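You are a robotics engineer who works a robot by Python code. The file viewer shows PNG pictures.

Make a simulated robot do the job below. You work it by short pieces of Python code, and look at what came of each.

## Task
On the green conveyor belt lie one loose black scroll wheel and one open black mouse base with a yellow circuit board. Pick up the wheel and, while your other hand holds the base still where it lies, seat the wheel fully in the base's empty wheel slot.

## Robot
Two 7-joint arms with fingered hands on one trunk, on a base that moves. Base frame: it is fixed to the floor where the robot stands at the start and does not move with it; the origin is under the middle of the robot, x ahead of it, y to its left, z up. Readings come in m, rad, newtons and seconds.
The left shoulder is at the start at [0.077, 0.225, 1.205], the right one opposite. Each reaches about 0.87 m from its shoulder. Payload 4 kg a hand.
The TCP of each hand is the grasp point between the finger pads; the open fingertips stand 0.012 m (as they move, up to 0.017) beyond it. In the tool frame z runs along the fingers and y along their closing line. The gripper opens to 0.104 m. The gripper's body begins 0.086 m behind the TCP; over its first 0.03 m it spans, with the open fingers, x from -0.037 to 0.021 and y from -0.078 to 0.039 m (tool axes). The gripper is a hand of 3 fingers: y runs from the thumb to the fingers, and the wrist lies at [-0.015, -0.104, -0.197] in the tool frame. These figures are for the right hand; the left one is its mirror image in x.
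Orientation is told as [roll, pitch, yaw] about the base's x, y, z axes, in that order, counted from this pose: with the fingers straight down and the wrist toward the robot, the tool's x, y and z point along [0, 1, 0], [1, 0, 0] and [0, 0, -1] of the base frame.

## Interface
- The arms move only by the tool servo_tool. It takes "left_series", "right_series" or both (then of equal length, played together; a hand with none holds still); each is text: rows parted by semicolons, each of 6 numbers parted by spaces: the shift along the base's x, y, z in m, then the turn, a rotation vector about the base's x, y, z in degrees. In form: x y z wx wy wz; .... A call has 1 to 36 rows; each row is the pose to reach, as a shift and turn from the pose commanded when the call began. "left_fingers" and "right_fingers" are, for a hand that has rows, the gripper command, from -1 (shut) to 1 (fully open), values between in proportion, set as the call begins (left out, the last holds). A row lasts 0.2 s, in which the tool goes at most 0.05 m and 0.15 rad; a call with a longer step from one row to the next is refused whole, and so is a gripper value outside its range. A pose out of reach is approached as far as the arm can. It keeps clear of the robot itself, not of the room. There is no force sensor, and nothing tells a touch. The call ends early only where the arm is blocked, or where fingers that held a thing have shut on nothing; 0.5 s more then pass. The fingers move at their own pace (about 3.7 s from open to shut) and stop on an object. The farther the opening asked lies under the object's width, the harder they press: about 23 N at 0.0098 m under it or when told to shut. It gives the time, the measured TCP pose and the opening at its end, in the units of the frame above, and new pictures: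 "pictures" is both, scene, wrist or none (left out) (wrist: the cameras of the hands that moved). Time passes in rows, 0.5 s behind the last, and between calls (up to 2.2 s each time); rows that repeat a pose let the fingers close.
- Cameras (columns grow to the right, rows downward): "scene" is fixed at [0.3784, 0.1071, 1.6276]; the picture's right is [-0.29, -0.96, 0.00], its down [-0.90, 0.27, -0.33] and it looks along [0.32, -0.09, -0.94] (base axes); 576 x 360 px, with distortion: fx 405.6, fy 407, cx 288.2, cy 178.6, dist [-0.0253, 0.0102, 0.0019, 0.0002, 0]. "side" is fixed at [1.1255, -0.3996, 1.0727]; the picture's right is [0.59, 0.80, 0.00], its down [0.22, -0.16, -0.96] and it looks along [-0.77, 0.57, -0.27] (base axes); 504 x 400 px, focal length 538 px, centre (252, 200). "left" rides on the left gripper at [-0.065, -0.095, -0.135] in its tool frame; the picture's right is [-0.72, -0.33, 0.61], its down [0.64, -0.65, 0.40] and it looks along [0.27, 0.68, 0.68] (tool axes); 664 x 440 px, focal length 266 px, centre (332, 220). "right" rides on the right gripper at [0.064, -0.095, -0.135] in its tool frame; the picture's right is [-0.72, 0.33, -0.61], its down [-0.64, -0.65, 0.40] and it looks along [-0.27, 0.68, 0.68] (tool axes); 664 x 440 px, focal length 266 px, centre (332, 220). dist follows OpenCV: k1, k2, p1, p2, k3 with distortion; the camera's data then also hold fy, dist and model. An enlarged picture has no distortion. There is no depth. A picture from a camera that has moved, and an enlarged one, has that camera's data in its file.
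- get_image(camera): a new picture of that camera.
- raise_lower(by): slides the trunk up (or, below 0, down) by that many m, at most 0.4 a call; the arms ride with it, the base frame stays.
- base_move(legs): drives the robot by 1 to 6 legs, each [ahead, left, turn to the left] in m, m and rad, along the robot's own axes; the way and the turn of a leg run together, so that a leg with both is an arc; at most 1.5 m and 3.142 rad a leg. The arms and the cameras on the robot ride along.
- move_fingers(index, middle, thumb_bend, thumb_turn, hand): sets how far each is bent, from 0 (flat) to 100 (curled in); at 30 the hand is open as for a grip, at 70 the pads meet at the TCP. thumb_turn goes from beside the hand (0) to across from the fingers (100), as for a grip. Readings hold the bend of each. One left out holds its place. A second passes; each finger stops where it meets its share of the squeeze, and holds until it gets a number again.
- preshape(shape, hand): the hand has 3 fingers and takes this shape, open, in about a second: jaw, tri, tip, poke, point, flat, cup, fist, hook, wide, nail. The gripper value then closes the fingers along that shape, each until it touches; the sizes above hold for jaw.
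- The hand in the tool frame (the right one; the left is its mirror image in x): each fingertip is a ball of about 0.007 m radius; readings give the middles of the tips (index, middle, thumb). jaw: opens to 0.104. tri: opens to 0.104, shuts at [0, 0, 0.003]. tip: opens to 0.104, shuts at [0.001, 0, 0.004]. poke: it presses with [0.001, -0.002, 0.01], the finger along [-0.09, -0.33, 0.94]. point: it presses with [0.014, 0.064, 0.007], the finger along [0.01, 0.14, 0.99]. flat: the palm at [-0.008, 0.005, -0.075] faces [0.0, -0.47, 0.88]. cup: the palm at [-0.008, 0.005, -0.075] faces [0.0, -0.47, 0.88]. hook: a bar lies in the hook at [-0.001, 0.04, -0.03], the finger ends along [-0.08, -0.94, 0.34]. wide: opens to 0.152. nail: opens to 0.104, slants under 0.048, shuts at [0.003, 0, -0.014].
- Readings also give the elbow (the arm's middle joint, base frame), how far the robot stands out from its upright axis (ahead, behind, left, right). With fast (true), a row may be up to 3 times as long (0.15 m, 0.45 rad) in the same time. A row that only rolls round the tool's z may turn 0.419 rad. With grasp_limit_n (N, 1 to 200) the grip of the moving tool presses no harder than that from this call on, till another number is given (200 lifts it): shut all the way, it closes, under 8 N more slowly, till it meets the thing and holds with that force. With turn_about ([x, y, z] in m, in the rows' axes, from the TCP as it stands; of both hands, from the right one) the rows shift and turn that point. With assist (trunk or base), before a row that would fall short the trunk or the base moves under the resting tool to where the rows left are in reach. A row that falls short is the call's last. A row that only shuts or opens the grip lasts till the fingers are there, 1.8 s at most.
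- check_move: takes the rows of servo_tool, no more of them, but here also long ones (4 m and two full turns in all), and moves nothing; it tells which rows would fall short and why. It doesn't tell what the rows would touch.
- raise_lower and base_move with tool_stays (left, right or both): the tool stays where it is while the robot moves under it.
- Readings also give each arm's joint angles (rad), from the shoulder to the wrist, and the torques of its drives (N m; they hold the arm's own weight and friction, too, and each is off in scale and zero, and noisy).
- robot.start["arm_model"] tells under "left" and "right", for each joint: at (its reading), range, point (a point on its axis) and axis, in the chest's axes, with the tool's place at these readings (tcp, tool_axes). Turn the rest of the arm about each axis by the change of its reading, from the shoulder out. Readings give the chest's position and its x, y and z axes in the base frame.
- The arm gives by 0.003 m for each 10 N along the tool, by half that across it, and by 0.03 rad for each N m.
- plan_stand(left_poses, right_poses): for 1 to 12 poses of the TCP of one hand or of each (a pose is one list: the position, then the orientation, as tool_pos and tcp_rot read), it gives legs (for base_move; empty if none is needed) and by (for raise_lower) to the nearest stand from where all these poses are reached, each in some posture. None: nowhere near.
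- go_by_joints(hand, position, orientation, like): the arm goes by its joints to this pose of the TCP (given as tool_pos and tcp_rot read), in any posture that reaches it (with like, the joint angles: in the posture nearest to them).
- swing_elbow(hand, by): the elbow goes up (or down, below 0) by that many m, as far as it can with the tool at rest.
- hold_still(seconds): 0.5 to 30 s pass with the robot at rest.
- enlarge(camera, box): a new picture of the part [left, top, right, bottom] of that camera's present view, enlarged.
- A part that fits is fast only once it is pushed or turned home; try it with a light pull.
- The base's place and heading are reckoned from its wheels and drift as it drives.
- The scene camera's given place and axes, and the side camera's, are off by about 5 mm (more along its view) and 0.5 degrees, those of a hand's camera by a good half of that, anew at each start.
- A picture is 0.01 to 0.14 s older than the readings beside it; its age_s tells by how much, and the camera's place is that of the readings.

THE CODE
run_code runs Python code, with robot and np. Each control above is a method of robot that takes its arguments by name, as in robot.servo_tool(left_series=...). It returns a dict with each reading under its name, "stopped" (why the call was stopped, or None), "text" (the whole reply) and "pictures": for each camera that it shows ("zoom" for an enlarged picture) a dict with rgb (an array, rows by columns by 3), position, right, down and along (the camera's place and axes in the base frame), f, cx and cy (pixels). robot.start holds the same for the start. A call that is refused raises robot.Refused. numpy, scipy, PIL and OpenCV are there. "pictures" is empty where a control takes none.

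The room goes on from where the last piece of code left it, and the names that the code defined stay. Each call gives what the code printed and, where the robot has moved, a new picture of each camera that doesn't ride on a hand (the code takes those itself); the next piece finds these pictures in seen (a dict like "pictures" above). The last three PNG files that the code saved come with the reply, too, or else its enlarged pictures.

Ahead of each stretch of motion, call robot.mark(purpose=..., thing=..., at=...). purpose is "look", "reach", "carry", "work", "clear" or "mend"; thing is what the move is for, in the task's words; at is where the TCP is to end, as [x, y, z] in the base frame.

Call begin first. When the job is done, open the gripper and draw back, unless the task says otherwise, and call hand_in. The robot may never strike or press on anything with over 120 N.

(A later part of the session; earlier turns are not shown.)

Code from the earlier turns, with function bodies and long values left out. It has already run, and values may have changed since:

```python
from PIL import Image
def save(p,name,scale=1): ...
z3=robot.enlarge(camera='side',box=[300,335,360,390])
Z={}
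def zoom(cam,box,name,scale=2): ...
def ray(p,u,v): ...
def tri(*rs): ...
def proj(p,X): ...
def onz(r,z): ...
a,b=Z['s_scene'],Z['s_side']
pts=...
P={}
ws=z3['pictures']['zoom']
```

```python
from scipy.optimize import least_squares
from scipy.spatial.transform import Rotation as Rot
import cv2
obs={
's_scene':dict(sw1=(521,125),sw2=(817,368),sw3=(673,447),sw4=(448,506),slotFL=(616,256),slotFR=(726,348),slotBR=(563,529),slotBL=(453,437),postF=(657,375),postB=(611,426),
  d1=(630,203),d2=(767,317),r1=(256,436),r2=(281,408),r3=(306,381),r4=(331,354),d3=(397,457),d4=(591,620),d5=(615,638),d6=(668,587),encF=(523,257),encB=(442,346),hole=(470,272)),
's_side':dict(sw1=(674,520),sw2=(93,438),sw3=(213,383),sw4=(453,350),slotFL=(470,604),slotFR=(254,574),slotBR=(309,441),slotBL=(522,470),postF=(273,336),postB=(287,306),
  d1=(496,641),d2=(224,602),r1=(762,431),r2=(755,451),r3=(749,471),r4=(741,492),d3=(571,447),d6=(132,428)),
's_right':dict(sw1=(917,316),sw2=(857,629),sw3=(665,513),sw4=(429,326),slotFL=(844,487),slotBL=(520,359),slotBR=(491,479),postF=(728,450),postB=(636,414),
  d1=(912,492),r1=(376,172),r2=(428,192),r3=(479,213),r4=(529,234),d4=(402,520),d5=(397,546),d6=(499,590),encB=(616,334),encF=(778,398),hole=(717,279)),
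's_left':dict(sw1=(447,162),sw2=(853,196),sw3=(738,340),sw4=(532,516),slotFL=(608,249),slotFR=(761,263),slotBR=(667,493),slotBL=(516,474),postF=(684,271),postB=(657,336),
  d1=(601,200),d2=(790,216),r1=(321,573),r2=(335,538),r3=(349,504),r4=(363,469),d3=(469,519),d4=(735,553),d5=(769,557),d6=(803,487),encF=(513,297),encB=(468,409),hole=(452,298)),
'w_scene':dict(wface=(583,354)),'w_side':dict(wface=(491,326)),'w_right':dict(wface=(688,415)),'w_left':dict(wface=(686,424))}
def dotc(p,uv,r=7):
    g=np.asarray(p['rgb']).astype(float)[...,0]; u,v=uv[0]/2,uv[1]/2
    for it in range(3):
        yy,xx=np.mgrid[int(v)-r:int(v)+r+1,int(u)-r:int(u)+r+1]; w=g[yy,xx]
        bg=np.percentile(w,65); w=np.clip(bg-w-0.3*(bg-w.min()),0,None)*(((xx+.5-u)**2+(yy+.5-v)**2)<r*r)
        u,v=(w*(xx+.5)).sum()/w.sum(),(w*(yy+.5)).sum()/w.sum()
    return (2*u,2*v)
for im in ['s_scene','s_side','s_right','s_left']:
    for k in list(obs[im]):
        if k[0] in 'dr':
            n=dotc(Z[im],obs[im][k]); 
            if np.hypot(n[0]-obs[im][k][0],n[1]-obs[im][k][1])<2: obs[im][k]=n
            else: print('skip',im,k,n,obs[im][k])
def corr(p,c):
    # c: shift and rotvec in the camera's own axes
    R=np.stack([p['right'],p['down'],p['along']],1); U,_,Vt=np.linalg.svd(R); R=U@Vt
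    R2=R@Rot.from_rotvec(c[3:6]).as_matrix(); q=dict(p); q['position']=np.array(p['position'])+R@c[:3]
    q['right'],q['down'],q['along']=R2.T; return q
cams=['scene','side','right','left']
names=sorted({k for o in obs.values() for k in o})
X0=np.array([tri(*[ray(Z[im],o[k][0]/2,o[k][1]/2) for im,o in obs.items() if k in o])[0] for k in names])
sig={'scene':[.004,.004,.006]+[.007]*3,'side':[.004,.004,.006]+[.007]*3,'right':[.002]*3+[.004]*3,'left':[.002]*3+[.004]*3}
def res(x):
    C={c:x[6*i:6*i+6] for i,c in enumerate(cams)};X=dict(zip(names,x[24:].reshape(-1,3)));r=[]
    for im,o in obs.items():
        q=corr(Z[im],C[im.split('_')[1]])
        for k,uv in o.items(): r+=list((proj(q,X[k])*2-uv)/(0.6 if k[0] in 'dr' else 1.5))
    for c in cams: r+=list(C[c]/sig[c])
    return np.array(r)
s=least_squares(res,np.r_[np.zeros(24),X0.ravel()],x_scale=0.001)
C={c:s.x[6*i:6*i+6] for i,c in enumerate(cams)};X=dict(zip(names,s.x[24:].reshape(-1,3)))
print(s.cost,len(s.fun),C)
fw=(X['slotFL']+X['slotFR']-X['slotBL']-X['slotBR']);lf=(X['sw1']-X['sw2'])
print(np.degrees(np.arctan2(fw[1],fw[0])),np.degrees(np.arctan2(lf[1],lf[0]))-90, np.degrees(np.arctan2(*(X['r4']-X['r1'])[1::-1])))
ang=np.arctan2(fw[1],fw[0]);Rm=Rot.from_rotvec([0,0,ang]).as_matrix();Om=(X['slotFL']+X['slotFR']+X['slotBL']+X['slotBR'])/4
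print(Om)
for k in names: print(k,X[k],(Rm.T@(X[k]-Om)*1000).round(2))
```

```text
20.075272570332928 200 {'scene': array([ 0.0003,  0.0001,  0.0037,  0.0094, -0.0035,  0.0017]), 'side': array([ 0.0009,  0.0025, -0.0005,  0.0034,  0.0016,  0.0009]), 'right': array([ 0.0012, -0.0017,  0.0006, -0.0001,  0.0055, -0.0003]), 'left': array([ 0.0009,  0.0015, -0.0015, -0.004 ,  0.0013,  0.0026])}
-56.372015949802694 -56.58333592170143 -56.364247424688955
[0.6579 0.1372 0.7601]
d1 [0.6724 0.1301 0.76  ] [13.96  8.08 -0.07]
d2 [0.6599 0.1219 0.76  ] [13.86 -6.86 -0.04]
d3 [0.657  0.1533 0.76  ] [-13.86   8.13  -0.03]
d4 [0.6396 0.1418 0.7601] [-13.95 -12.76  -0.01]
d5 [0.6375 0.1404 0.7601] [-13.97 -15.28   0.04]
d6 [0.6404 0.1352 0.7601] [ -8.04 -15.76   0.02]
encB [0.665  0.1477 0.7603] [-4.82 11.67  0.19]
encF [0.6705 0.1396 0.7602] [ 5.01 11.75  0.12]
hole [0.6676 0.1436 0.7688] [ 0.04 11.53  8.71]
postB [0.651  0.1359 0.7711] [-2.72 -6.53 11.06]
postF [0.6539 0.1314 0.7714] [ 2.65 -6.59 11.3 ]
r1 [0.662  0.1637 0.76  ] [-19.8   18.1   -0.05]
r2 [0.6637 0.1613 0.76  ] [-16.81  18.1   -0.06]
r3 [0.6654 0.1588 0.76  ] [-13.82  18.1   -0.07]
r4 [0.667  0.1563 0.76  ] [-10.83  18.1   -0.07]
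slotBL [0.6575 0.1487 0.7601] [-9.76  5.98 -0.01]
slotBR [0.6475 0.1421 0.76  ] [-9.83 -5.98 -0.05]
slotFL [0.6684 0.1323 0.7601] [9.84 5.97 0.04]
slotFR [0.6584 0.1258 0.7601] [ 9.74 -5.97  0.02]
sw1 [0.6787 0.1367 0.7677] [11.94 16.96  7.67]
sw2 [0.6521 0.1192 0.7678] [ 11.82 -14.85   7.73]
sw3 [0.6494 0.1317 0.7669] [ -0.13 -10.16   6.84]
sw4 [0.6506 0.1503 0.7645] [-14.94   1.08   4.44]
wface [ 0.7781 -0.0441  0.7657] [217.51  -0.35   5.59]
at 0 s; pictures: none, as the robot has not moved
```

```python
from scipy.ndimage import map_coordinates, gaussian_filter
from scipy.spatial import ConvexHull
from PIL import ImageDraw
def basis(a):
    e1=np.cross(a,[0.3,0.2,1.]);e1/=np.linalg.norm(e1);return e1,np.cross(a,e1)
def ring(c,a,s,r,n=90):
    e1,e2=basis(a);t=np.linspace(0,2*np.pi,n,endpoint=False)
    return c+s*a+r*(np.outer(np.cos(t),e1)+np.outer(np.sin(t),e2))
def hull(q,c,a,prof,n=90):
    uv=proj(q,np.vstack([ring(c,a,s,r,n) for s,r in prof]));return uv,ConvexHull(uv)
def sd(H,pts): return (pts@H.equations[:,:2].T+H.equations[:,2]).max(1)
def parts(g):
    R,T,ch,L1,L2,rs,rh,hc,rc=g
    return dict(body=[(-T/2,R-ch),(-T/2+ch,R),(T/2-ch,R),(T/2,R-ch)],hexs=[(T/2+hc,rh),(L1,rh)],shaft=[(-T/2,rs),(-L2,rs)],collar=[(T/2,rc),(T/2+hc,rc)],face=[(T/2,R-ch)])
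def edge(p,uv,n,w=4,mode='rgb'):
    img=np.asarray(p['rgb']).astype(float);ts=np.arange(-w,w+.01,0.1)
    pts=uv[None]+ts[:,None]*n[None]
    v=np.stack([map_coordinates(img[...,k],[pts[:,1]-.5,pts[:,0]-.5],order=1,mode='nearest') for k in range(3)],1)
    v=gaussian_filter(v,(7,0),mode='nearest');gr=np.linalg.norm(np.gradient(v,axis=0),axis=1)*10
    i=gr.argmax();return pts[i],gr[i],(3<i<len(ts)-4)
def samples(uv,H,step=5):
    out=[];V=uv[H.vertices];acc=0
    for i in range(len(V)):
        A,B=V[i],V[(i+1)%len(V)];L=np.linalg.norm(B-A);d=(B-A)/L;n=np.array([d[1],-d[0]])
        while acc<L: out.append((A+d*acc,n));acc+=step
        acc-=L
    return out
def overlay(p,q,c,a,g,name,pts=None,sc=2,extra=None):
    im=Image.fromarray(np.asarray(p['rgb']).astype('uint8'));im=im.resize((im.width*sc,im.height*sc),Image.LANCZOS);d=ImageDraw.Draw(im)
    for k,pr in parts(g).items():
        uv,H=hull(q,c,a,pr);V=uv[list(H.vertices)+[H.vertices[0]]]*sc;d.line([tuple(x) for x in V],fill=(255,60,60),width=1)
    if pts is not None:
        for x in pts: d.ellipse([x[0]*sc-1,x[1]*sc-1,x[0]*sc+1,x[1]*sc+1],fill=(255,255,0))
    if extra is not None:
        for L in extra: d.line([tuple(x) for x in proj(q,np.array(L))*sc],fill=(0,255,255),width=1)
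    im.save(name);return im
def ax(t,az): return np.array([np.sin(t)*np.cos(az),np.sin(t)*np.sin(az),np.cos(t)])
g=np.array([12,7,.6,13.2,12.2,1.4,.95,1.8,1.55])/1000
t,az=np.radians(34),np.radians(143);a=ax(t,az);c=X['wface']-a*.0035
Q={im:corr(Z[im],C[im.split('_')[1]]) for im in ['w_scene','w_side','w_right','w_left']}
off={im:np.zeros(2) for im in Q}
def sh(q,o): q=dict(q);q['cx']+=o[0];q['cy']+=o[1];return q
for it in range(4):
    E={}
    for im,q0 in Q.items():
        q=sh(q0,off[im]);Hs={k:hull(q,c,a,pr) for k,pr in parts(g).items()}
        for k in (['body','hexs','shaft','collar'] if im=='w_side' else ['face','body']):
            L=[]
            for uv,n in samples(*Hs[k],step=5 if k in('body','face') else 2):
                if k!='face' and any(sd(Hs[j][1],uv[None])[0]<2 for j in Hs if j!=k and j!='face'): continue
                if k=='body' and im!='w_side' and sd(Hs['face'][1],uv[None])[0]<7: continue
                e,gr,ok=edge(Z[im],uv,n,w=[6,4,3,3][it])
                if ok and gr>3: L.append(e)
            if L:E[im,k]=np.array(L)
    def rs(x):
        r=[]
        for (im,k),e in E.items():
            i=list(Q).index(im)
            r+=list(sd(hull(sh(Q[im],x[14+2*i:16+2*i]),x[:3]/1000,ax(x[3],x[4]),parts(x[5:14]/1000)[k])[1],e))
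        return np.r_[r,x[14:]*1.0]
    s=least_squares(rs,np.r_[c*1000,t,az,g*1000,np.concatenate(list(off.values()))],loss='soft_l1',f_scale=.4)
    c=s.x[:3]/1000;t,az=s.x[3:5];a=ax(t,az);g=s.x[5:14]/1000;off={im:s.x[14+2*i:16+2*i] for i,im in enumerate(Q)}
    print(c,np.degrees([t,az]),g*1000,np.std(s.fun),s.x[14:])
Wc,Wa,G=c.copy(),a.copy(),g.copy()
print('low rim',ring(c,a,-g[1]/2,g[0]-g[2])[:,2].min(),ring(c,a,-g[1]/2+g[2],g[0])[:,2].min(),'low shaft',ring(c,a,-g[4],g[5])[:,2].min())
for im in ['w_side','w_right','w_left']: overlay(Z[im],sh(Q[im],off[im]),c,a,g,'o_'+im+'.png',np.vstack([e for (i,k),e in E.items() if i==im]))
```

```text
[ 0.7798 -0.0452  0.7627] [ 33.3376 145.449 ] [11.8449  7.2322  0.2054 13.224  12.4627  0.9761  0.9777  1.6726  1.6597] 1.8629268749362764 [-1.538   0.0012 -2.3667  0.2948  0.3735 -0.4345 -1.4917  0.3585]
[ 0.7798 -0.0451  0.7627] [ 33.5546 145.9661] [11.8833  7.1569  0.2544 13.2606 12.43    0.8531  0.9797  1.7285  1.6261] 1.2210658432492683 [-1.2119  0.0694 -2.5831  0.2972  0.4332 -0.2713 -1.2548  0.1961]
[ 0.7799 -0.0451  0.7627] [ 33.7558 145.9502] [11.9078  7.0769  0.2839 13.2701 12.4406  0.8461  0.9826  1.7779  1.5995] 0.9851260417817085 [-1.2062  0.2675 -2.6757  0.3715  0.464  -0.2799 -1.1967  0.068 ]
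[ 0.7799 -0.0451  0.7627] [ 33.7521 145.9114] [11.9112  7.0746  0.2895 13.259  12.4471  0.8459  0.9822  1.771   1.6001] 1.003730564017366 [-1.2126  0.2946 -2.7219  0.3241  0.4908 -0.2591 -1.1888  0.0632]
low rim 0.7532988026317715 0.7533786648712837 low shaft 0.7518775344835547
at 0 s; pictures: o_w_side.png, o_w_right.png, o_w_left.png
```

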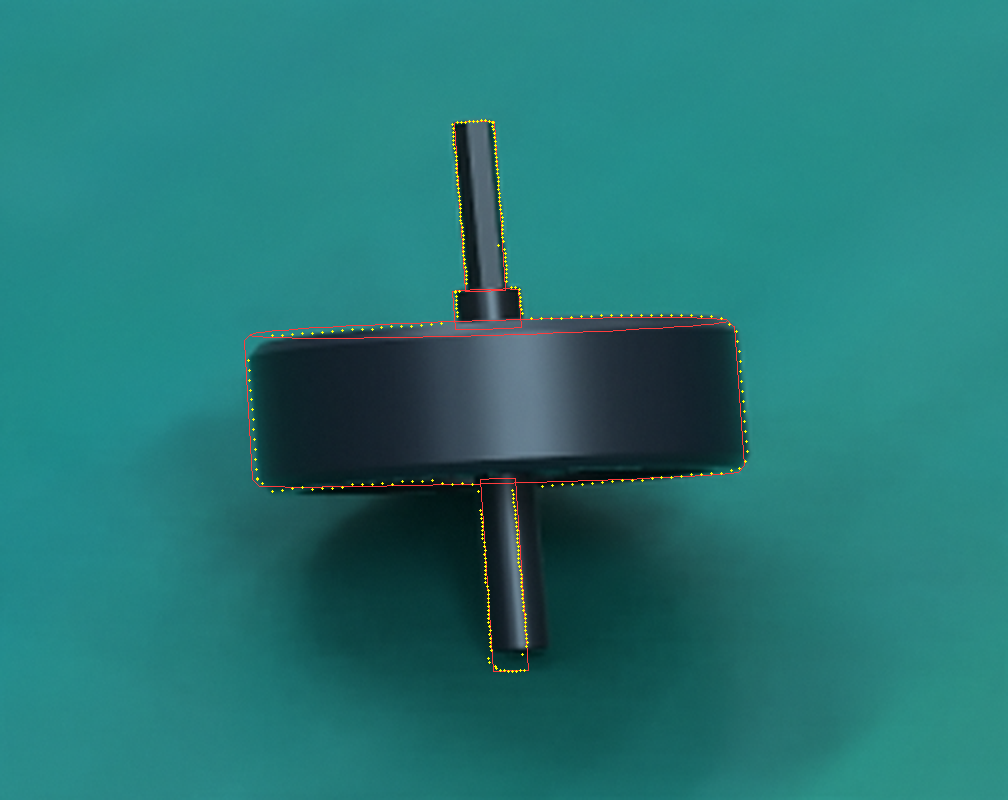

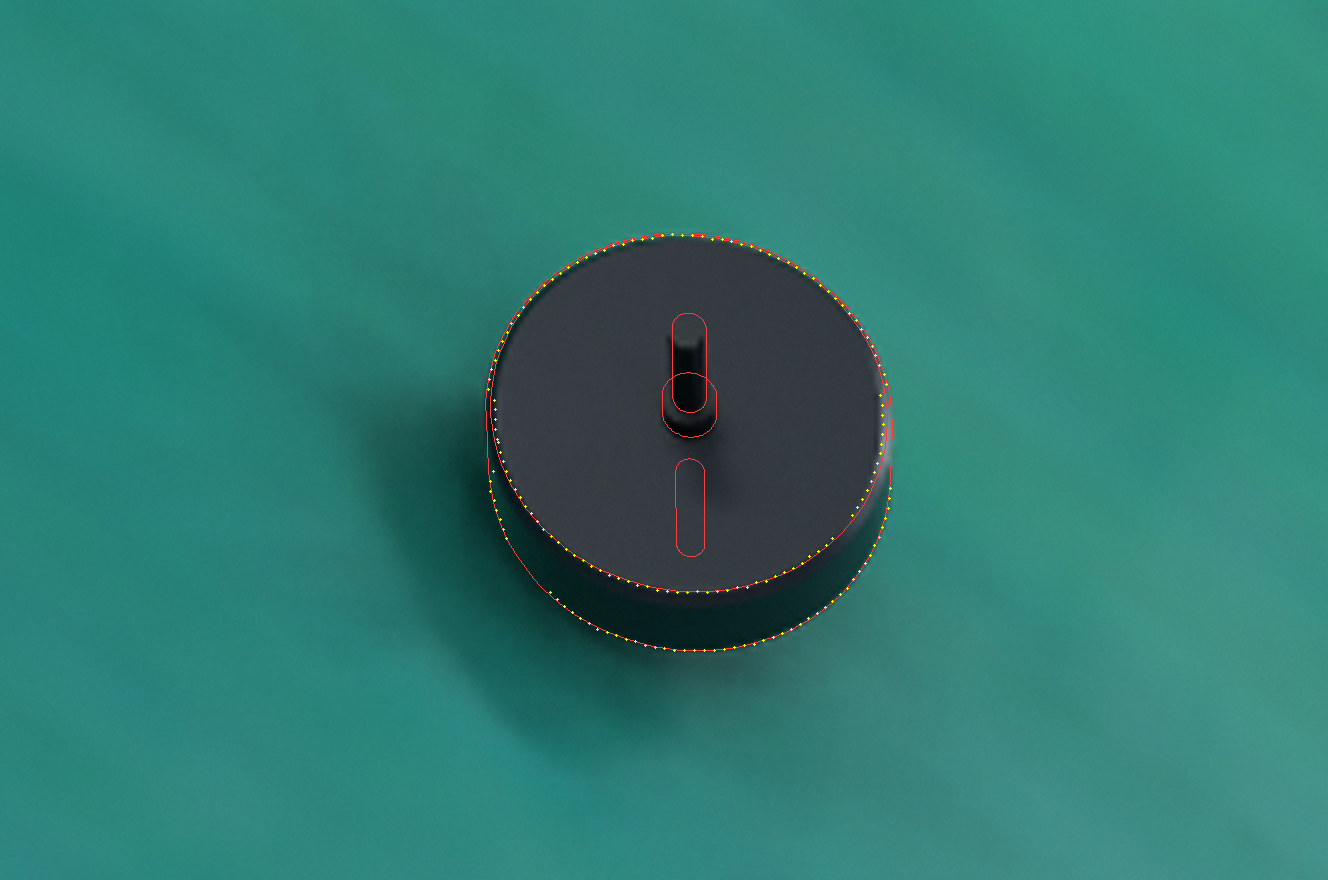

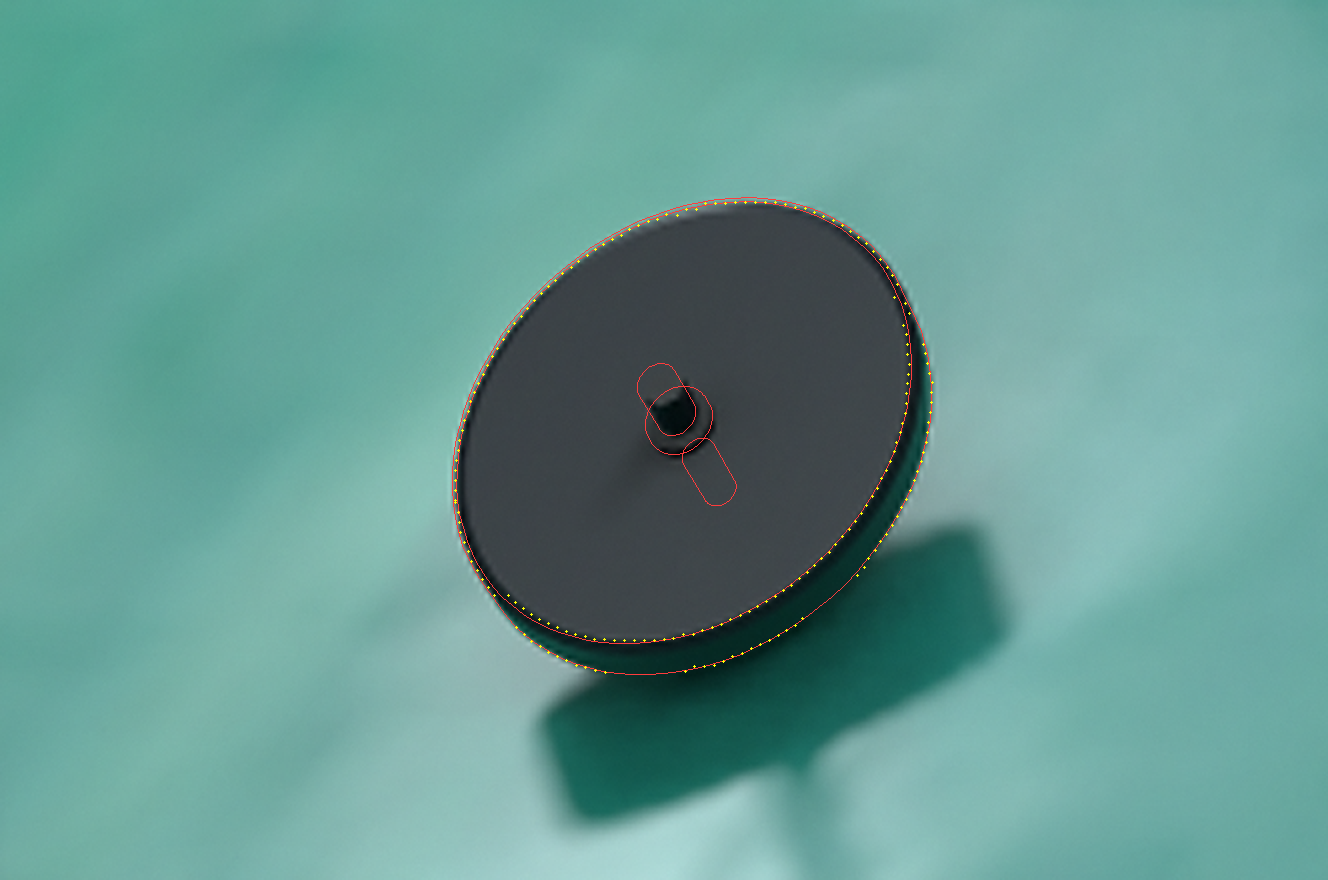

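```python
E[('w_side','shaft')]=np.array([(478,490),(482,540),(486,590),(490,635),(536,490),(540,540),(544,590),(548,635),(505,651),(520,650.5),(535,649)])/2
E[('w_side','body')]=np.array([(250,370),(253,410),(256,450),(258,472),(739,345),(742,380),(745,420),(748,452),(256,350),(266,488),(731,324),(743,466),(300,336),(350,330),(400,325),(440,322),(540,317),(600,315),(650,315),(700,316),(290,494),(700,476),(730,470)])/2
for k in [('w_side','shaft'),('w_side','body')]: E[k]=np.repeat(E[k],3,0)
E2=dict(E)
for im in ['w_scene','w_right','w_left']: E.pop((im,'face'),None)
def greenedge(p,q,c,a,g):
    L=[]
    for uv,n in samples(*hull(q,c,a,parts(g)['body']),step=5):
        img=np.asarray(p['rgb']).astype(float);ts=np.arange(-5,5.01,.1);pts=uv+ts[:,None]*n
        v=map_coordinates(img[...,1],[pts[:,1]-.5,pts[:,0]-.5],order=1);gr=np.gradient(gaussian_filter(v,7,mode='nearest'))*10;i=gr.argmax()
        if gr[i]>6 and 3<i<97:L.append(pts[i])
    return np.array(L)
for im in ['w_scene','w_right','w_left']: E[im,'body']=greenedge(Z[im],sh(Q[im],off[im]),c,a,g)
g=np.array([12,7,.7,13.3,11.5,1.35,.98,1.8,1.55])/1000
s=least_squares(rs,np.r_[c*1000,t,az,g*1000,np.zeros(8)],loss='soft_l1',f_scale=.4)
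c=s.x[:3]/1000;t,az=s.x[3:5];a=ax(t,az);g=s.x[5:14]/1000;off={im:s.x[14+2*i:16+2*i] for i,im in enumerate(Q)}
print(c,np.degrees([t,az]),g*1000,np.std(s.fun),s.x[14:])
Wc,Wa,G=c.copy(),a.copy(),g.copy()
print('low rim',ring(c,a,-g[1]/2,g[0]-g[2])[:,2].min(),ring(c,a,-g[1]/2,g[0])[:,2].min(),'low shaft',ring(c,a,-g[4],g[5])[:,2].min())
overlay(Z['w_side'],sh(Q['w_side'],off['w_side']),c,a,g,'o_w_side.png')
p=zoom('scene',[0,0,576,360],'full_scene',2.5)
p=zoom('side',[0,0,504,400],'full_side',2.5)
```

```text
[ 0.7799 -0.0451  0.7625] [ 35.7909 147.8039] [11.8971  6.7786  0.4119 13.4272 11.3175  1.3958  0.9842  2.0908  1.559 ] 0.7363621681293072 [-0.3518  1.3635 -0.4194  0.2776  1.3282 -0.1539 -0.5625  0.0446]
low rim 0.7530639372644933 0.7528230824205783 low shaft 0.7525326617487871
full_scene (358, 576, 3) 399.7 288.3 178.5
full_side (400, 504, 3) 538.5 252.0 200.0
at 0 s; pictures: o_w_side.png, full_scene.png, full_side.png
```

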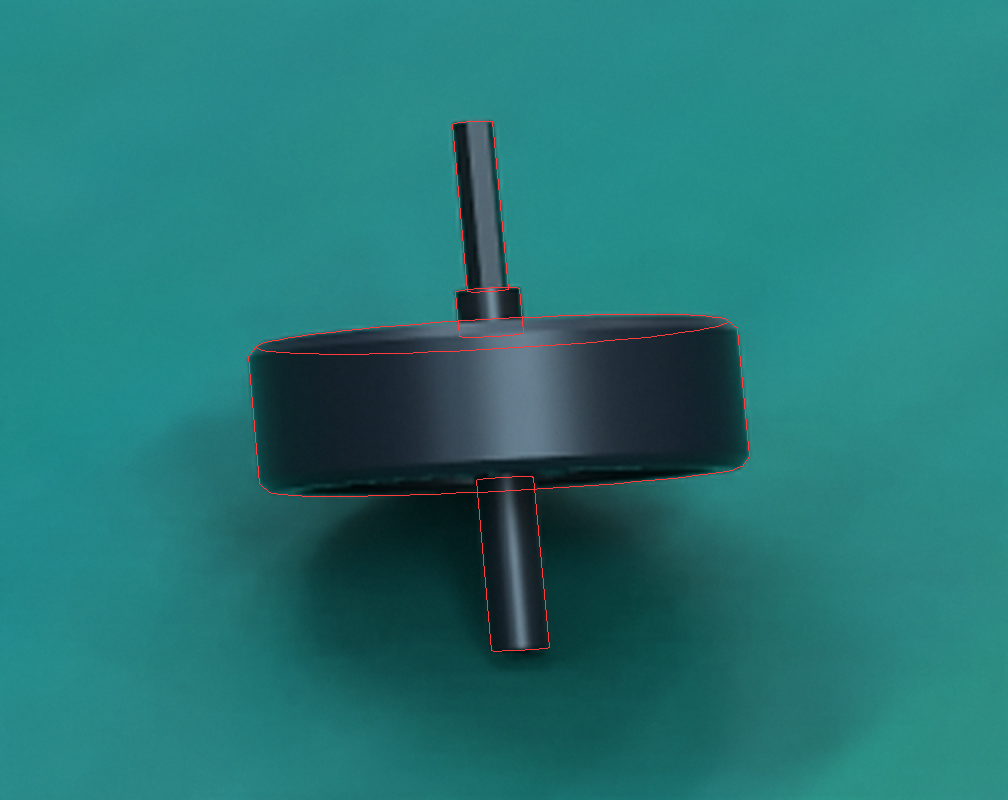

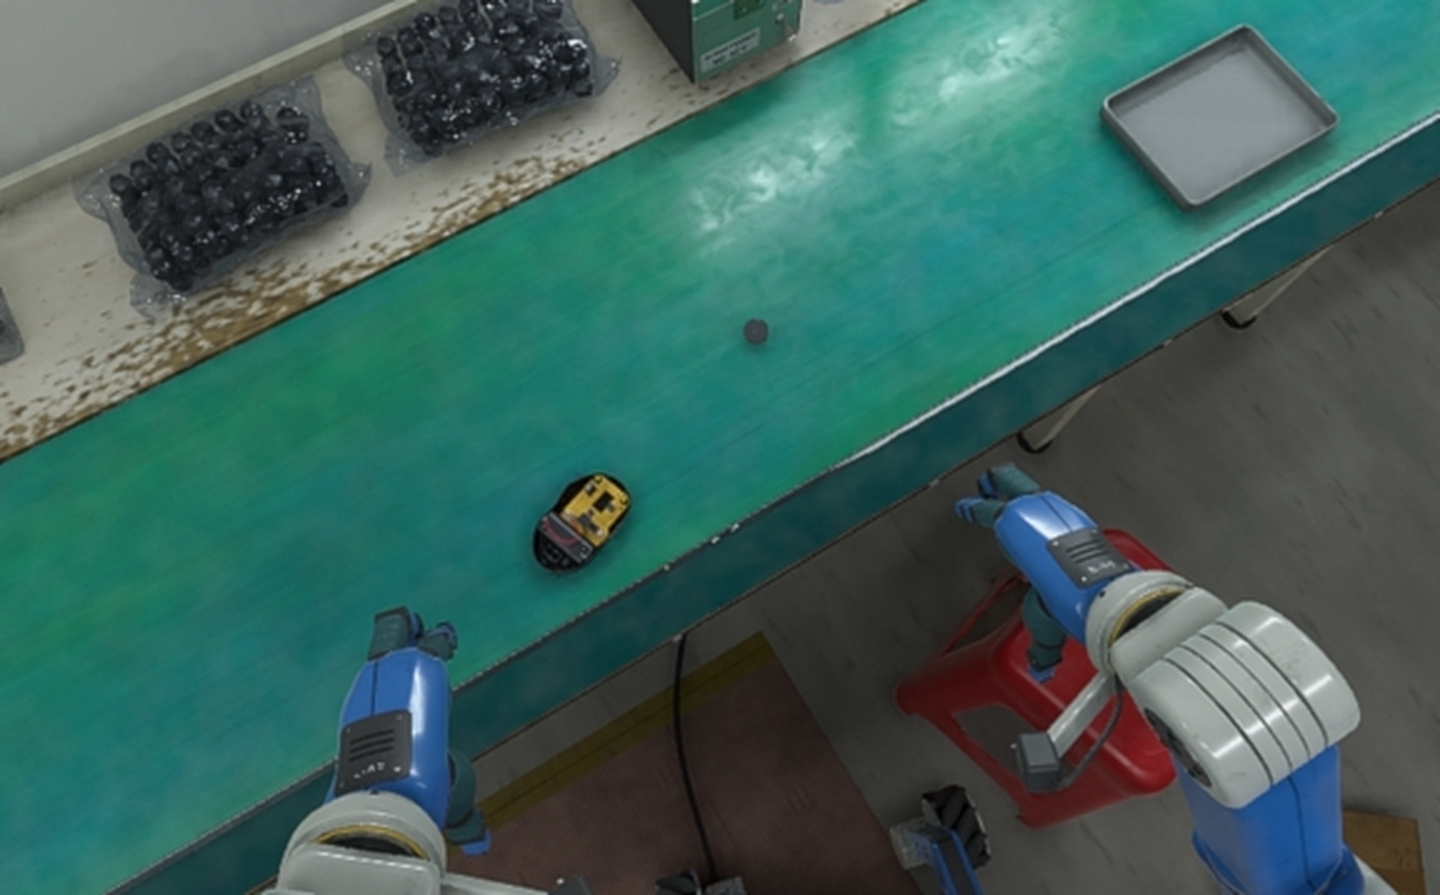

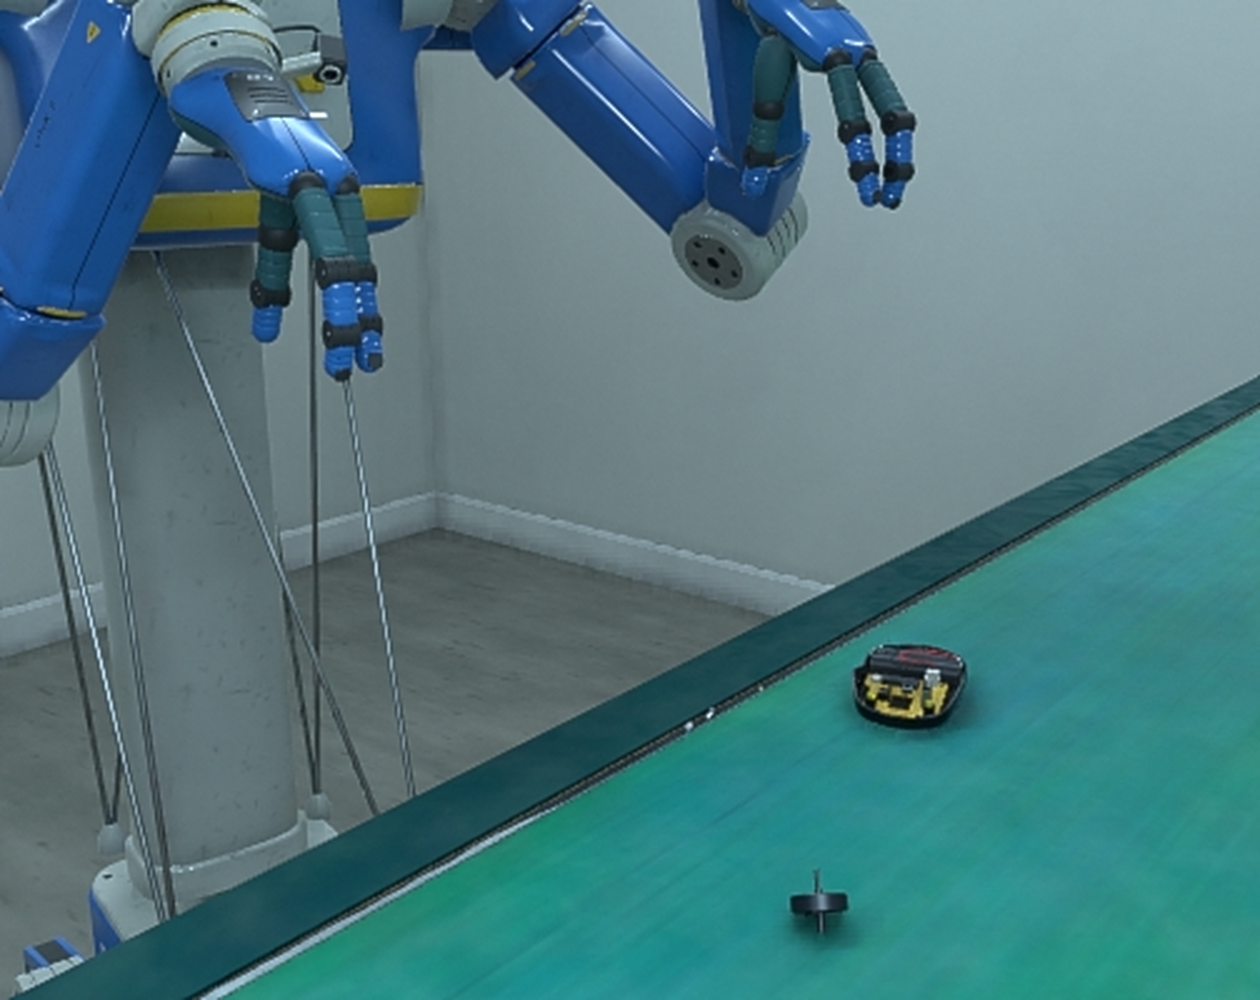

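```python
q=corr(Z['full_scene'],C['scene'])
def S(u,v,z): return onz(ray(q,u/2.5,v/2.5),z)
for n,(u,v,z) in dict(edge1=(470,758,.753),edge2=(1170,342,.753),belt1=(455,685,.753),belt2=(1300,195,.753),far1=(0,462,.753),far2=(900,10,.753),leg1=(1035,440,0),leg2=(1240,318,0),
  stool1=(897,700,0),stool2=(1030,826,0),stool3=(1010,570,0),stoolT=(1170,785,.3),stoolT2=(1120,530,.3),wheelF=(945,788,.08),wheelR=(990,850,.08),basefront=(700,878,.1),cable=(680,640,0),box1=(695,85,.753),box2=(800,35,.753),bag=(430,160,.753),tray=(1103,112,.77)).items(): print(n,S(u,v,z))
zoom('side',[88,100,168,160],'f_side')
zoom('right',[320,170,400,240],'f_right')
zoom('left',[260,160,345,235],'f_left')
```

```text
edge1 [0.4764 0.2992 0.753 ]
edge2 [ 0.6581 -0.4241  0.753 ]
belt1 [0.5386 0.2992 0.753 ]
belt2 [ 0.7707 -0.6217  0.753 ]
far1 [0.858  0.6618 0.753 ]
far2 [ 1.1116 -0.315   0.753 ]
leg1 [ 0.7953 -0.5788  0.    ]
leg2 [ 0.9062 -1.0244  0.    ]
stool1 [ 0.4521 -0.1997  0.    ]
stool2 [ 0.2189 -0.3288  0.    ]
stool3 [ 0.5951 -0.4504  0.    ]
stoolT [ 0.2428 -0.4348  0.3   ]
stoolT2 [ 0.5637 -0.5123  0.3   ]
wheelF [ 0.3106 -0.2086  0.08  ]
wheelR [ 0.2134 -0.2401  0.08  ]
basefront [0.2983 0.1674 0.1   ]
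cable [0.6416 0.1032 0.    ]
box1 [ 1.0803 -0.0715  0.753 ]
box2 [ 1.1109 -0.1993  0.753 ]
bag [1.0689 0.2173 0.753 ]
tray [ 0.9118 -0.4611  0.77  ]
f_side (400, 504, 3) 3392.6 1033.2 641.0
f_right (440, 664, 3) 1669.2 156.0 314.3
f_left (440, 664, 3) 1557.9 505.1 352.0
at 0 s; pictures: f_side.png, f_right.png, f_left.png
```

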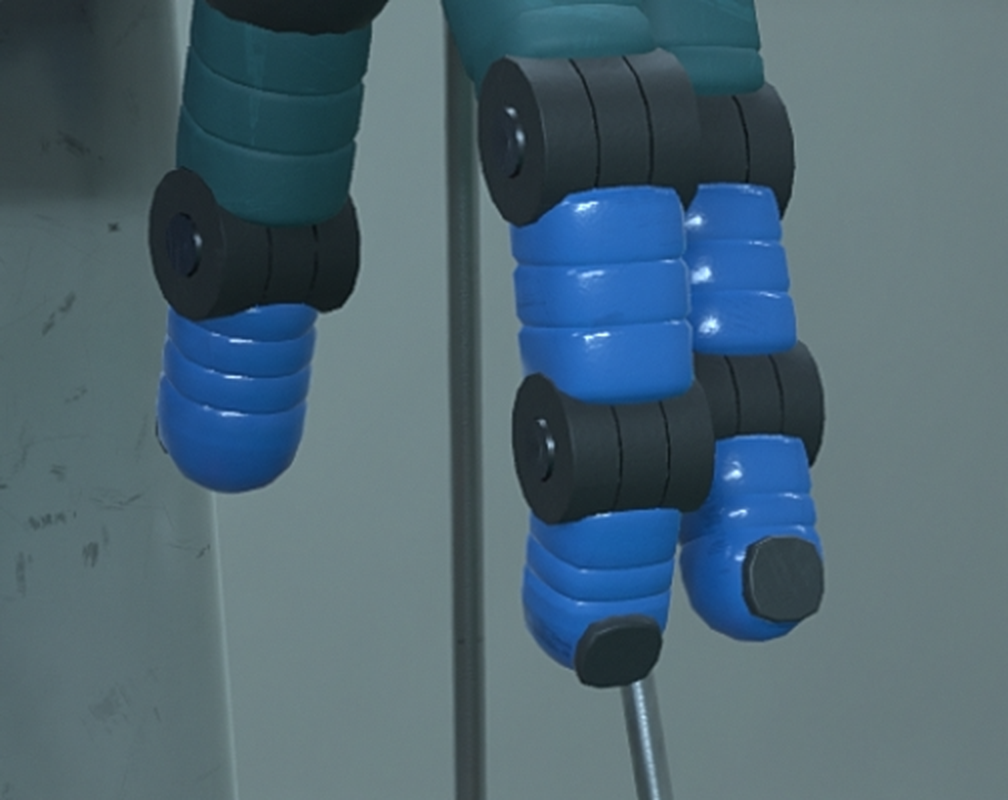

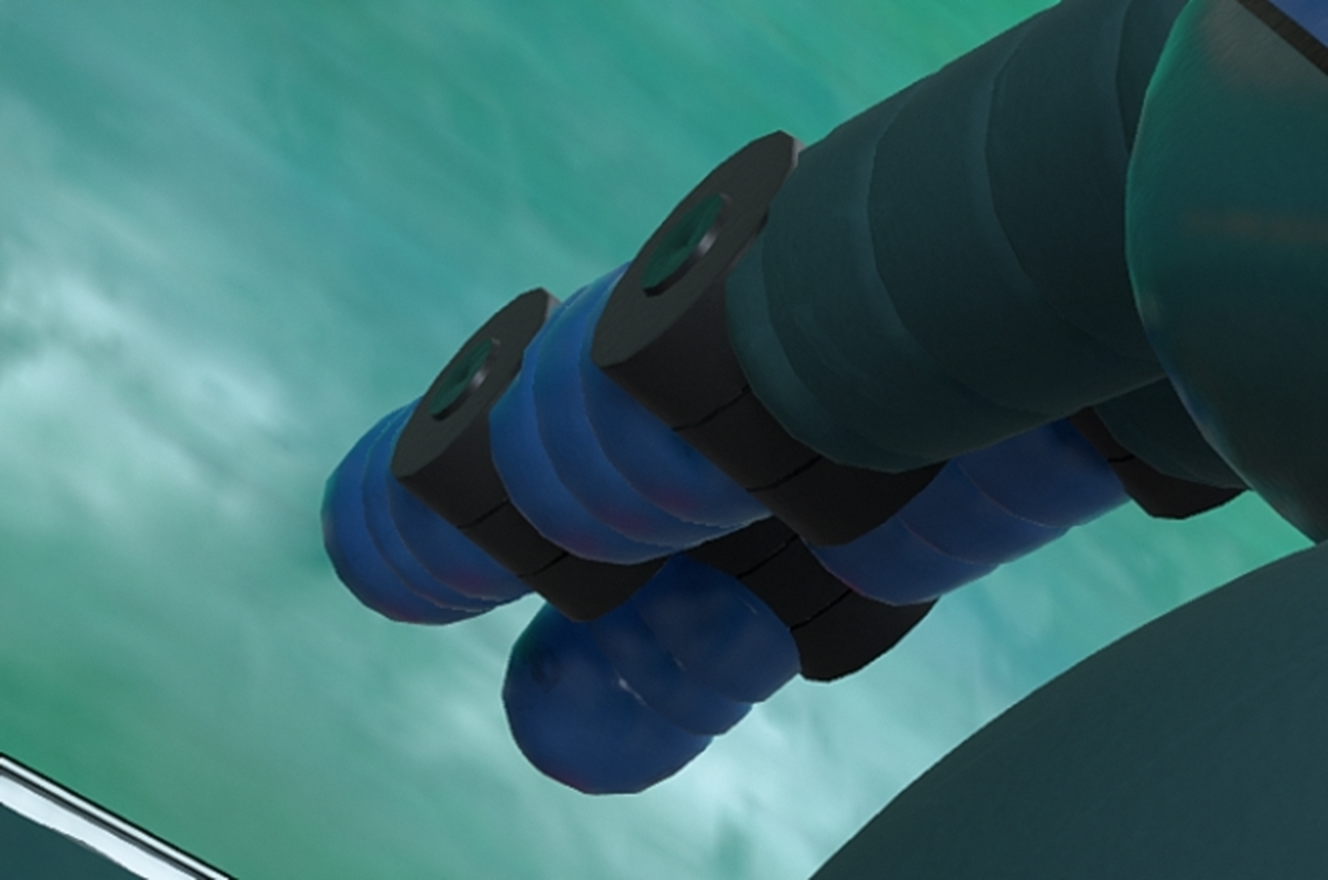

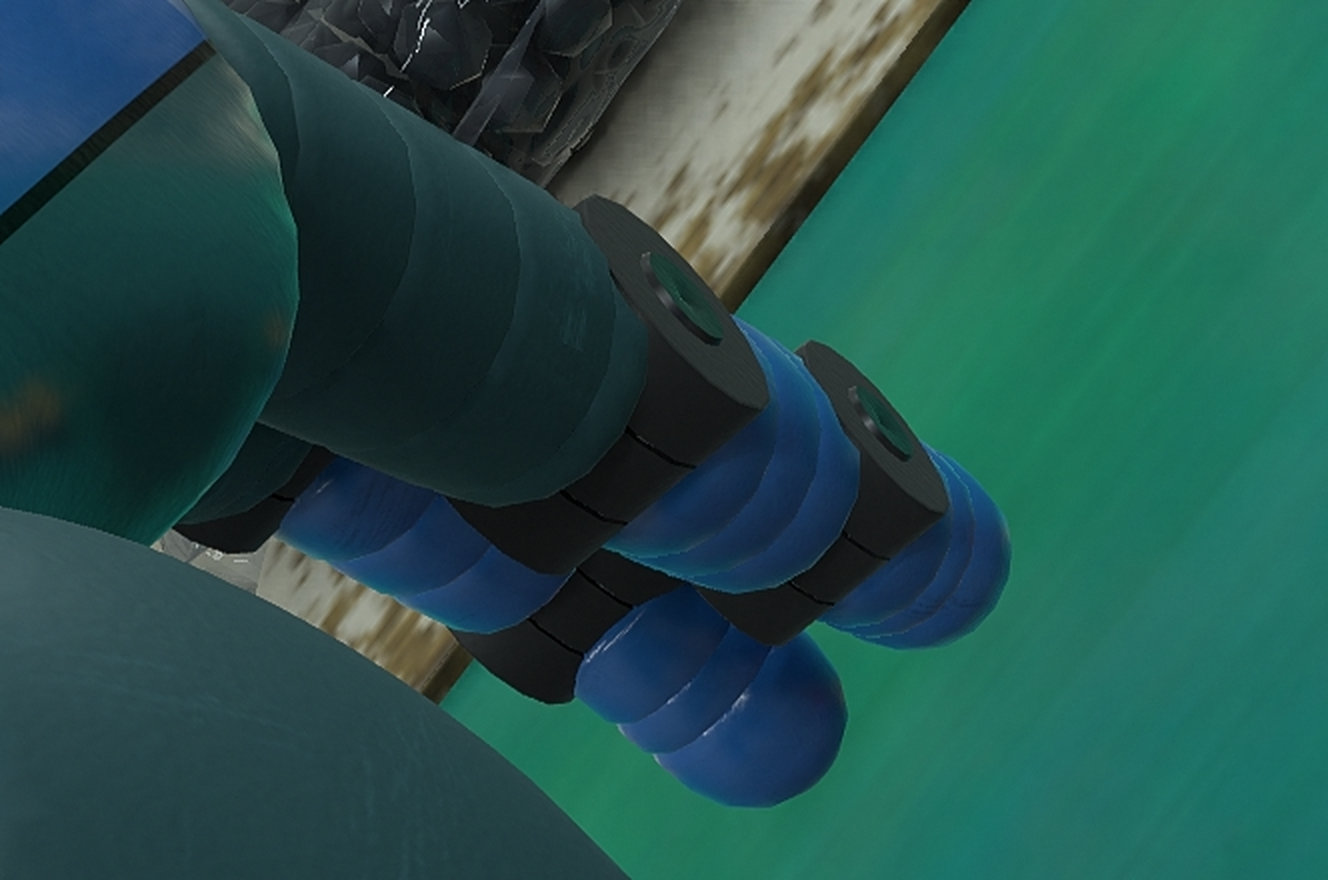

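```python
AM=robot.start['arm_model']
R0=np.array([[0,1,0],[1,0,0],[0,0,-1.]]).T
def rpy2R(r): return Rot.from_euler('xyz',r).as_matrix()@R0
def R2rpy(R): return Rot.from_matrix(R@R0.T).as_euler('xyz')
def rv(v):
    th=np.linalg.norm(v)
    if th<1e-12: return np.eye(3)
    k=v/th;K=np.array([[0,-k[2],k[1]],[k[2],0,-k[0]],[-k[1],k[0],0]]);return np.eye(3)+np.sin(th)*K+(1-np.cos(th))*K@K
AMn={h:{k:np.array(v,float) for k,v in AM[h].items()} for h in AM}
def fk(h,q,jac=False):
    m=AMn[h];R=np.eye(3);t=np.zeros(3);Ps=[];As=[]
    for i in range(7):
        p,a=m['point'][i],m['axis'][i];Ps.append(R@p+t);As.append(R@a)
        Ri=rv(a*(q[i]-m['at'][i]));t=t+R@(p-Ri@p);R=R@Ri
    T=R@m['tcp']+t;RT=R@m['tool_axes'].T;Ps=np.array(Ps);As=np.array(As)
    if jac: return T,RT,Ps,np.vstack([np.cross(As,T-Ps).T,As.T])
    return T,RT,Ps
def ik(h,T,R,q0,chest,n=60,null=0.05):
    cp,cR=chest;T=cR.T@(T-cp);R=cR.T@R;q=np.array(q0,float);rg=AMn[h]['range'];mid=rg.mean(1);hw=(rg[:,1]-rg[:,0])/2
    for i in range(n):
        t,r,Ps,J=fk(h,q,True);e=np.r_[T-t,0.3*Rot.from_matrix(R@r.T).as_rotvec()];J=J*np.array([1,1,1,.3,.3,.3])[:,None]
        Jp=J.T@np.linalg.inv(J@J.T+1e-4*np.eye(6));dq=Jp@e
        if i<n-8: dq+=(np.eye(7)-Jp@J)@(-null*4*((q-mid)/hw)**3)
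        q=np.clip(q+dq*min(1,.4/max(1e-9,abs(dq).max())),rg[:,0],rg[:,1])
    return q,np.linalg.norm(e),(cR@Ps.T).T+cp,np.minimum(q-rg[:,0],rg[:,1]-q).min()
def chest(x,y,psi,z=1.2033):
    R=rv(np.array([0,0,psi]));return np.array([x,y,z])+R@np.array([0.0007,-0.0102,0]),R
fM,lM,up=Rm.T
def grasp(a,u,theta,sgn):
    z=-(np.cos(theta)*u+np.sin(theta)*a);x=sgn*(np.cos(theta)*a-np.sin(theta)*u);return np.stack([x,np.cross(z,x),z],1)
Wu=up-Wa*(Wa@up);Wu/=np.linalg.norm(Wu)
Seat=Om+up*.0085
rng=np.random.default_rng(0)
import time;t0=time.time()
for h,sgn in [('right',-1),('right',1),('left',1)]:
  for th in [15,30,45,55]:
    for b in [(0.15,0.1,0.25),(0.24,0.14,0.25)]:
        out=[]
        for T,R in [(Wc,grasp(Wa,Wu,np.radians(th),sgn)),(Seat,grasp(lM,up,np.radians(th),sgn))]:
            best=None
            for k in range(6):
                q0=AMn[h]['at'] if k==0 else rng.uniform(*AMn[h]['range'].T)
                q,e,Ps,m=ik(h,T,R,q0,chest(*b),n=40)
                if e<1e-3 and (best is None or m>best[0]):best=(round(m,2),q.round(2),Ps[3,2].round(2))
            out.append(best)
        print(h,sgn,th,b,out)
print(time.time()-t0)
```

```text
right -1 15 (0.15, 0.1, 0.25) [None, (np.float64(0.56), array([ 0.83,  0.51, -0.93,  1.1 ,  1.69, -1.45, -1.31]), np.float64(1.03))]
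right -1 15 (0.24, 0.14, 0.25) [(np.float64(0.26), array([ 1.22,  0.6 , -2.12,  0.66, -0.83,  1.75, -0.91]), np.float64(1.12)), (np.float64(0.69), array([ 1.26,  0.83, -1.87,  1.59, -0.76,  0.8 ,  1.74]), np.float64(1.17))]
right -1 30 (0.15, 0.1, 0.25) [None, (np.float64(0.45), array([ 1.07,  0.36, -1.32,  0.63, -1.05,  1.56,  1.73]), np.float64(1.07))]
right -1 30 (0.24, 0.14, 0.25) [(np.float64(0.17), array([ 0.97,  0.79, -1.35,  1.07,  1.58, -1.84,  2.7 ]), np.float64(1.1)), (np.float64(0.63), array([ 0.88,  0.68, -1.26,  1.33,  1.98, -1.38, -1.13]), np.float64(1.06))]
right -1 45 (0.15, 0.1, 0.25) [(np.float64(0.33), array([ 1.21,  0.49, -1.74,  0.6 , -1.42,  1.68, -0.49]), np.float64(1.11)), None]
right -1 45 (0.24, 0.14, 0.25) [(np.float64(0.53), array([ 1.29,  0.84, -1.92,  1.32, -1.34,  1.48, -0.16]), np.float64(1.17)), (np.float64(0.5), array([ 1.04,  0.52, -1.56,  0.99, -0.84,  1.51,  1.94]), np.float64(1.07))]
right -1 55 (0.15, 0.1, 0.25) [(np.float64(0.38), array([ 1.21,  0.58, -1.72,  0.85, -1.56,  1.63, -0.22]), np.float64(1.13)), None]
right -1 55 (0.24, 0.14, 0.25) [(np.float64(0.06), array([ 0.52, -0.31,  0.59,  1.42, -1.1 , -1.95,  1.88]), np.float64(0.94)), (np.float64(0.29), array([ 1.05,  0.36, -1.61,  0.69, -0.75,  1.71,  1.91]), np.float64(1.06))]
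right 1 15 (0.15, 0.1, 0.25) [(np.float64(0.31), array([1.04, 0.38, 2.21, 0.34, 2.26, 1.61, 1.78]), np.float64(1.06)), (np.float64(0.5), array([ 1.53,  0.26, -2.07,  1.31, -1.57,  1.46, -0.63]), np.float64(1.18))]
right 1 15 (0.24, 0.14, 0.25) [(np.float64(0.7), array([ 0.35,  0.87, -0.45,  1.1 ,  1.95, -1.3 , -0.81]), np.float64(1.02)), (np.float64(0.52), array([ 1.51,  0.36, -2.05,  1.7 , -1.66,  1.49, -0.32]), np.float64(1.19))]
right 1 30 (0.15, 0.1, 0.25) [(np.float64(0.91), array([ 0.87,  0.99, -1.35,  0.99, -0.62,  0.87,  2.09]), np.float64(1.11)), (np.float64(0.18), array([ 1.28,  0.19, -1.71,  0.98,  1.35, -1.83,  2.15]), np.float64(1.11))]
right 1 30 (0.24, 0.14, 0.25) [(np.float64(0.9), array([ 0.22,  0.93, -0.39,  1.4 ,  1.74, -1.1 , -0.73]), np.float64(1.02)), (np.float64(0.43), array([ 1.49,  0.28, -2.05,  1.47, -1.46,  1.58, -0.63]), np.float64(1.17))]
right 1 45 (0.15, 0.1, 0.25) [(np.float64(1.09), array([ 0.46,  0.89, -0.6 ,  1.29,  1.57, -0.91, -0.69]), np.float64(1.03)), None]
right 1 45 (0.24, 0.14, 0.25) [(np.float64(0.88), array([ 0.06,  0.82, -0.18,  1.64,  1.33, -1.09, -0.65]), np.float64(0.99)), (np.float64(0.24), array([ 1.4 ,  0.18, -2.03,  1.18, -1.36,  1.77, -0.93]), np.float64(1.14))]
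right 1 55 (0.15, 0.1, 0.25) [(np.float64(1.05), array([ 0.81,  1.16, -1.32,  1.47,  1.74, -0.41, -0.53]), np.float64(1.13)), None]
right 1 55 (0.24, 0.14, 0.25) [(np.float64(0.74), array([ 0.  ,  0.85, -0.22,  1.77,  1.15, -0.97, -0.58]), np.float64(0.99)), (np.float64(0.08), array([ 1.32,  0.09, -2.02,  0.94, -1.36,  1.92, -1.14]), np.float64(1.11))]
left 1 15 (0.15, 0.1, 0.25) [None, (np.float64(0.79), array([ 0.85,  0.39, -1.1 ,  1.3 ,  1.4 , -0.89, -0.36]), np.float64(1.02))]
left 1 15 (0.24, 0.14, 0.25) [None, (np.float64(0.79), array([ 0.63,  0.39, -1.04,  1.65,  1.05, -0.98, -0.09]), np.float64(0.97))]
left 1 30 (0.15, 0.1, 0.25) [None, (np.float64(0.64), array([ 0.8 ,  0.24, -0.86,  1.02,  1.55, -1.13, -0.56]), np.float64(1.0))]
left 1 30 (0.24, 0.14, 0.25) [None, (np.float64(0.78), array([ 0.67,  0.38, -1.02,  1.46,  1.43, -0.99, -0.25]), np.float64(0.97))]
left 1 45 (0.15, 0.1, 0.25) [None, (np.float64(0.55), array([ 1.03,  0.18, -1.3 ,  0.58, -0.81,  1.16,  2.32]), np.float64(1.04))]
left 1 45 (0.24, 0.14, 0.25) [None, (np.float64(0.72), array([ 1.19,  0.41, -1.81,  1.23, -0.34,  0.67,  2.28]), np.float64(1.09))]
left 1 55 (0.15, 0.1, 0.25) [None, None]
left 1 55 (0.24, 0.14, 0.25) [None, (np.float64(0.57), array([ 0.62,  0.17, -0.75,  1.02,  1.67, -1.32, -0.48]), np.float64(0.95))]
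2.8700497150421143
at 0 s; pictures: none, as the robot has not moved
```

```python
zoom('scene',[200,184,264,234],'m_scene');zoom('side',[336,252,392,296],'m_side')
def M2W(v): return Om+(Rm@(np.array(v,float).T/1000)).T
def W2M(x): return (Rm.T@(np.array(x)-Om).T).T*1000
def ortho(p,q,u,ext=(-90,35,-45,45),k=8):
    f,l=np.meshgrid(np.arange(ext[0],ext[1],1/k),np.arange(ext[3],ext[2],-1/k))
    uv=proj(q,M2W(np.stack([f.ravel(),l.ravel(),0*f.ravel()+u],1))).reshape(*f.shape,2)-.5
    o=cv2.remap(np.asarray(p['rgb']).astype('uint8'),uv[...,0].astype('f4'),uv[...,1].astype('f4'),cv2.INTER_CUBIC)
    im=Image.fromarray((255*(o/255.)**.6).astype('uint8'));d=ImageDraw.Draw(im)
    for a in range(int(np.ceil(ext[0]/10))*10,ext[1],10):
        for b in range(int(np.ceil(ext[2]/10))*10,ext[3],10):
            x,y=(a-ext[0])*k,(ext[3]-b)*k;d.line([x-4,y,x+4,y],fill=(255,255,0));d.line([x,y-4,x,y+4],fill=(255,255,0));d.text((x+3,y+3),f'{a},{b}',fill=(255,255,255))
    return im
for n in ['scene','right','left']: ortho(Z['m_'+n],corr(Z['m_'+n],C[n]),8).save('or_'+n+'.png')
```

```text
m_scene (358, 576, 3) 2911.5 691.7 -38.3
m_side (400, 504, 3) 4846.6 -756.0 -466.0
at 0 s; pictures: or_scene.png, or_right.png, or_left.png
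```

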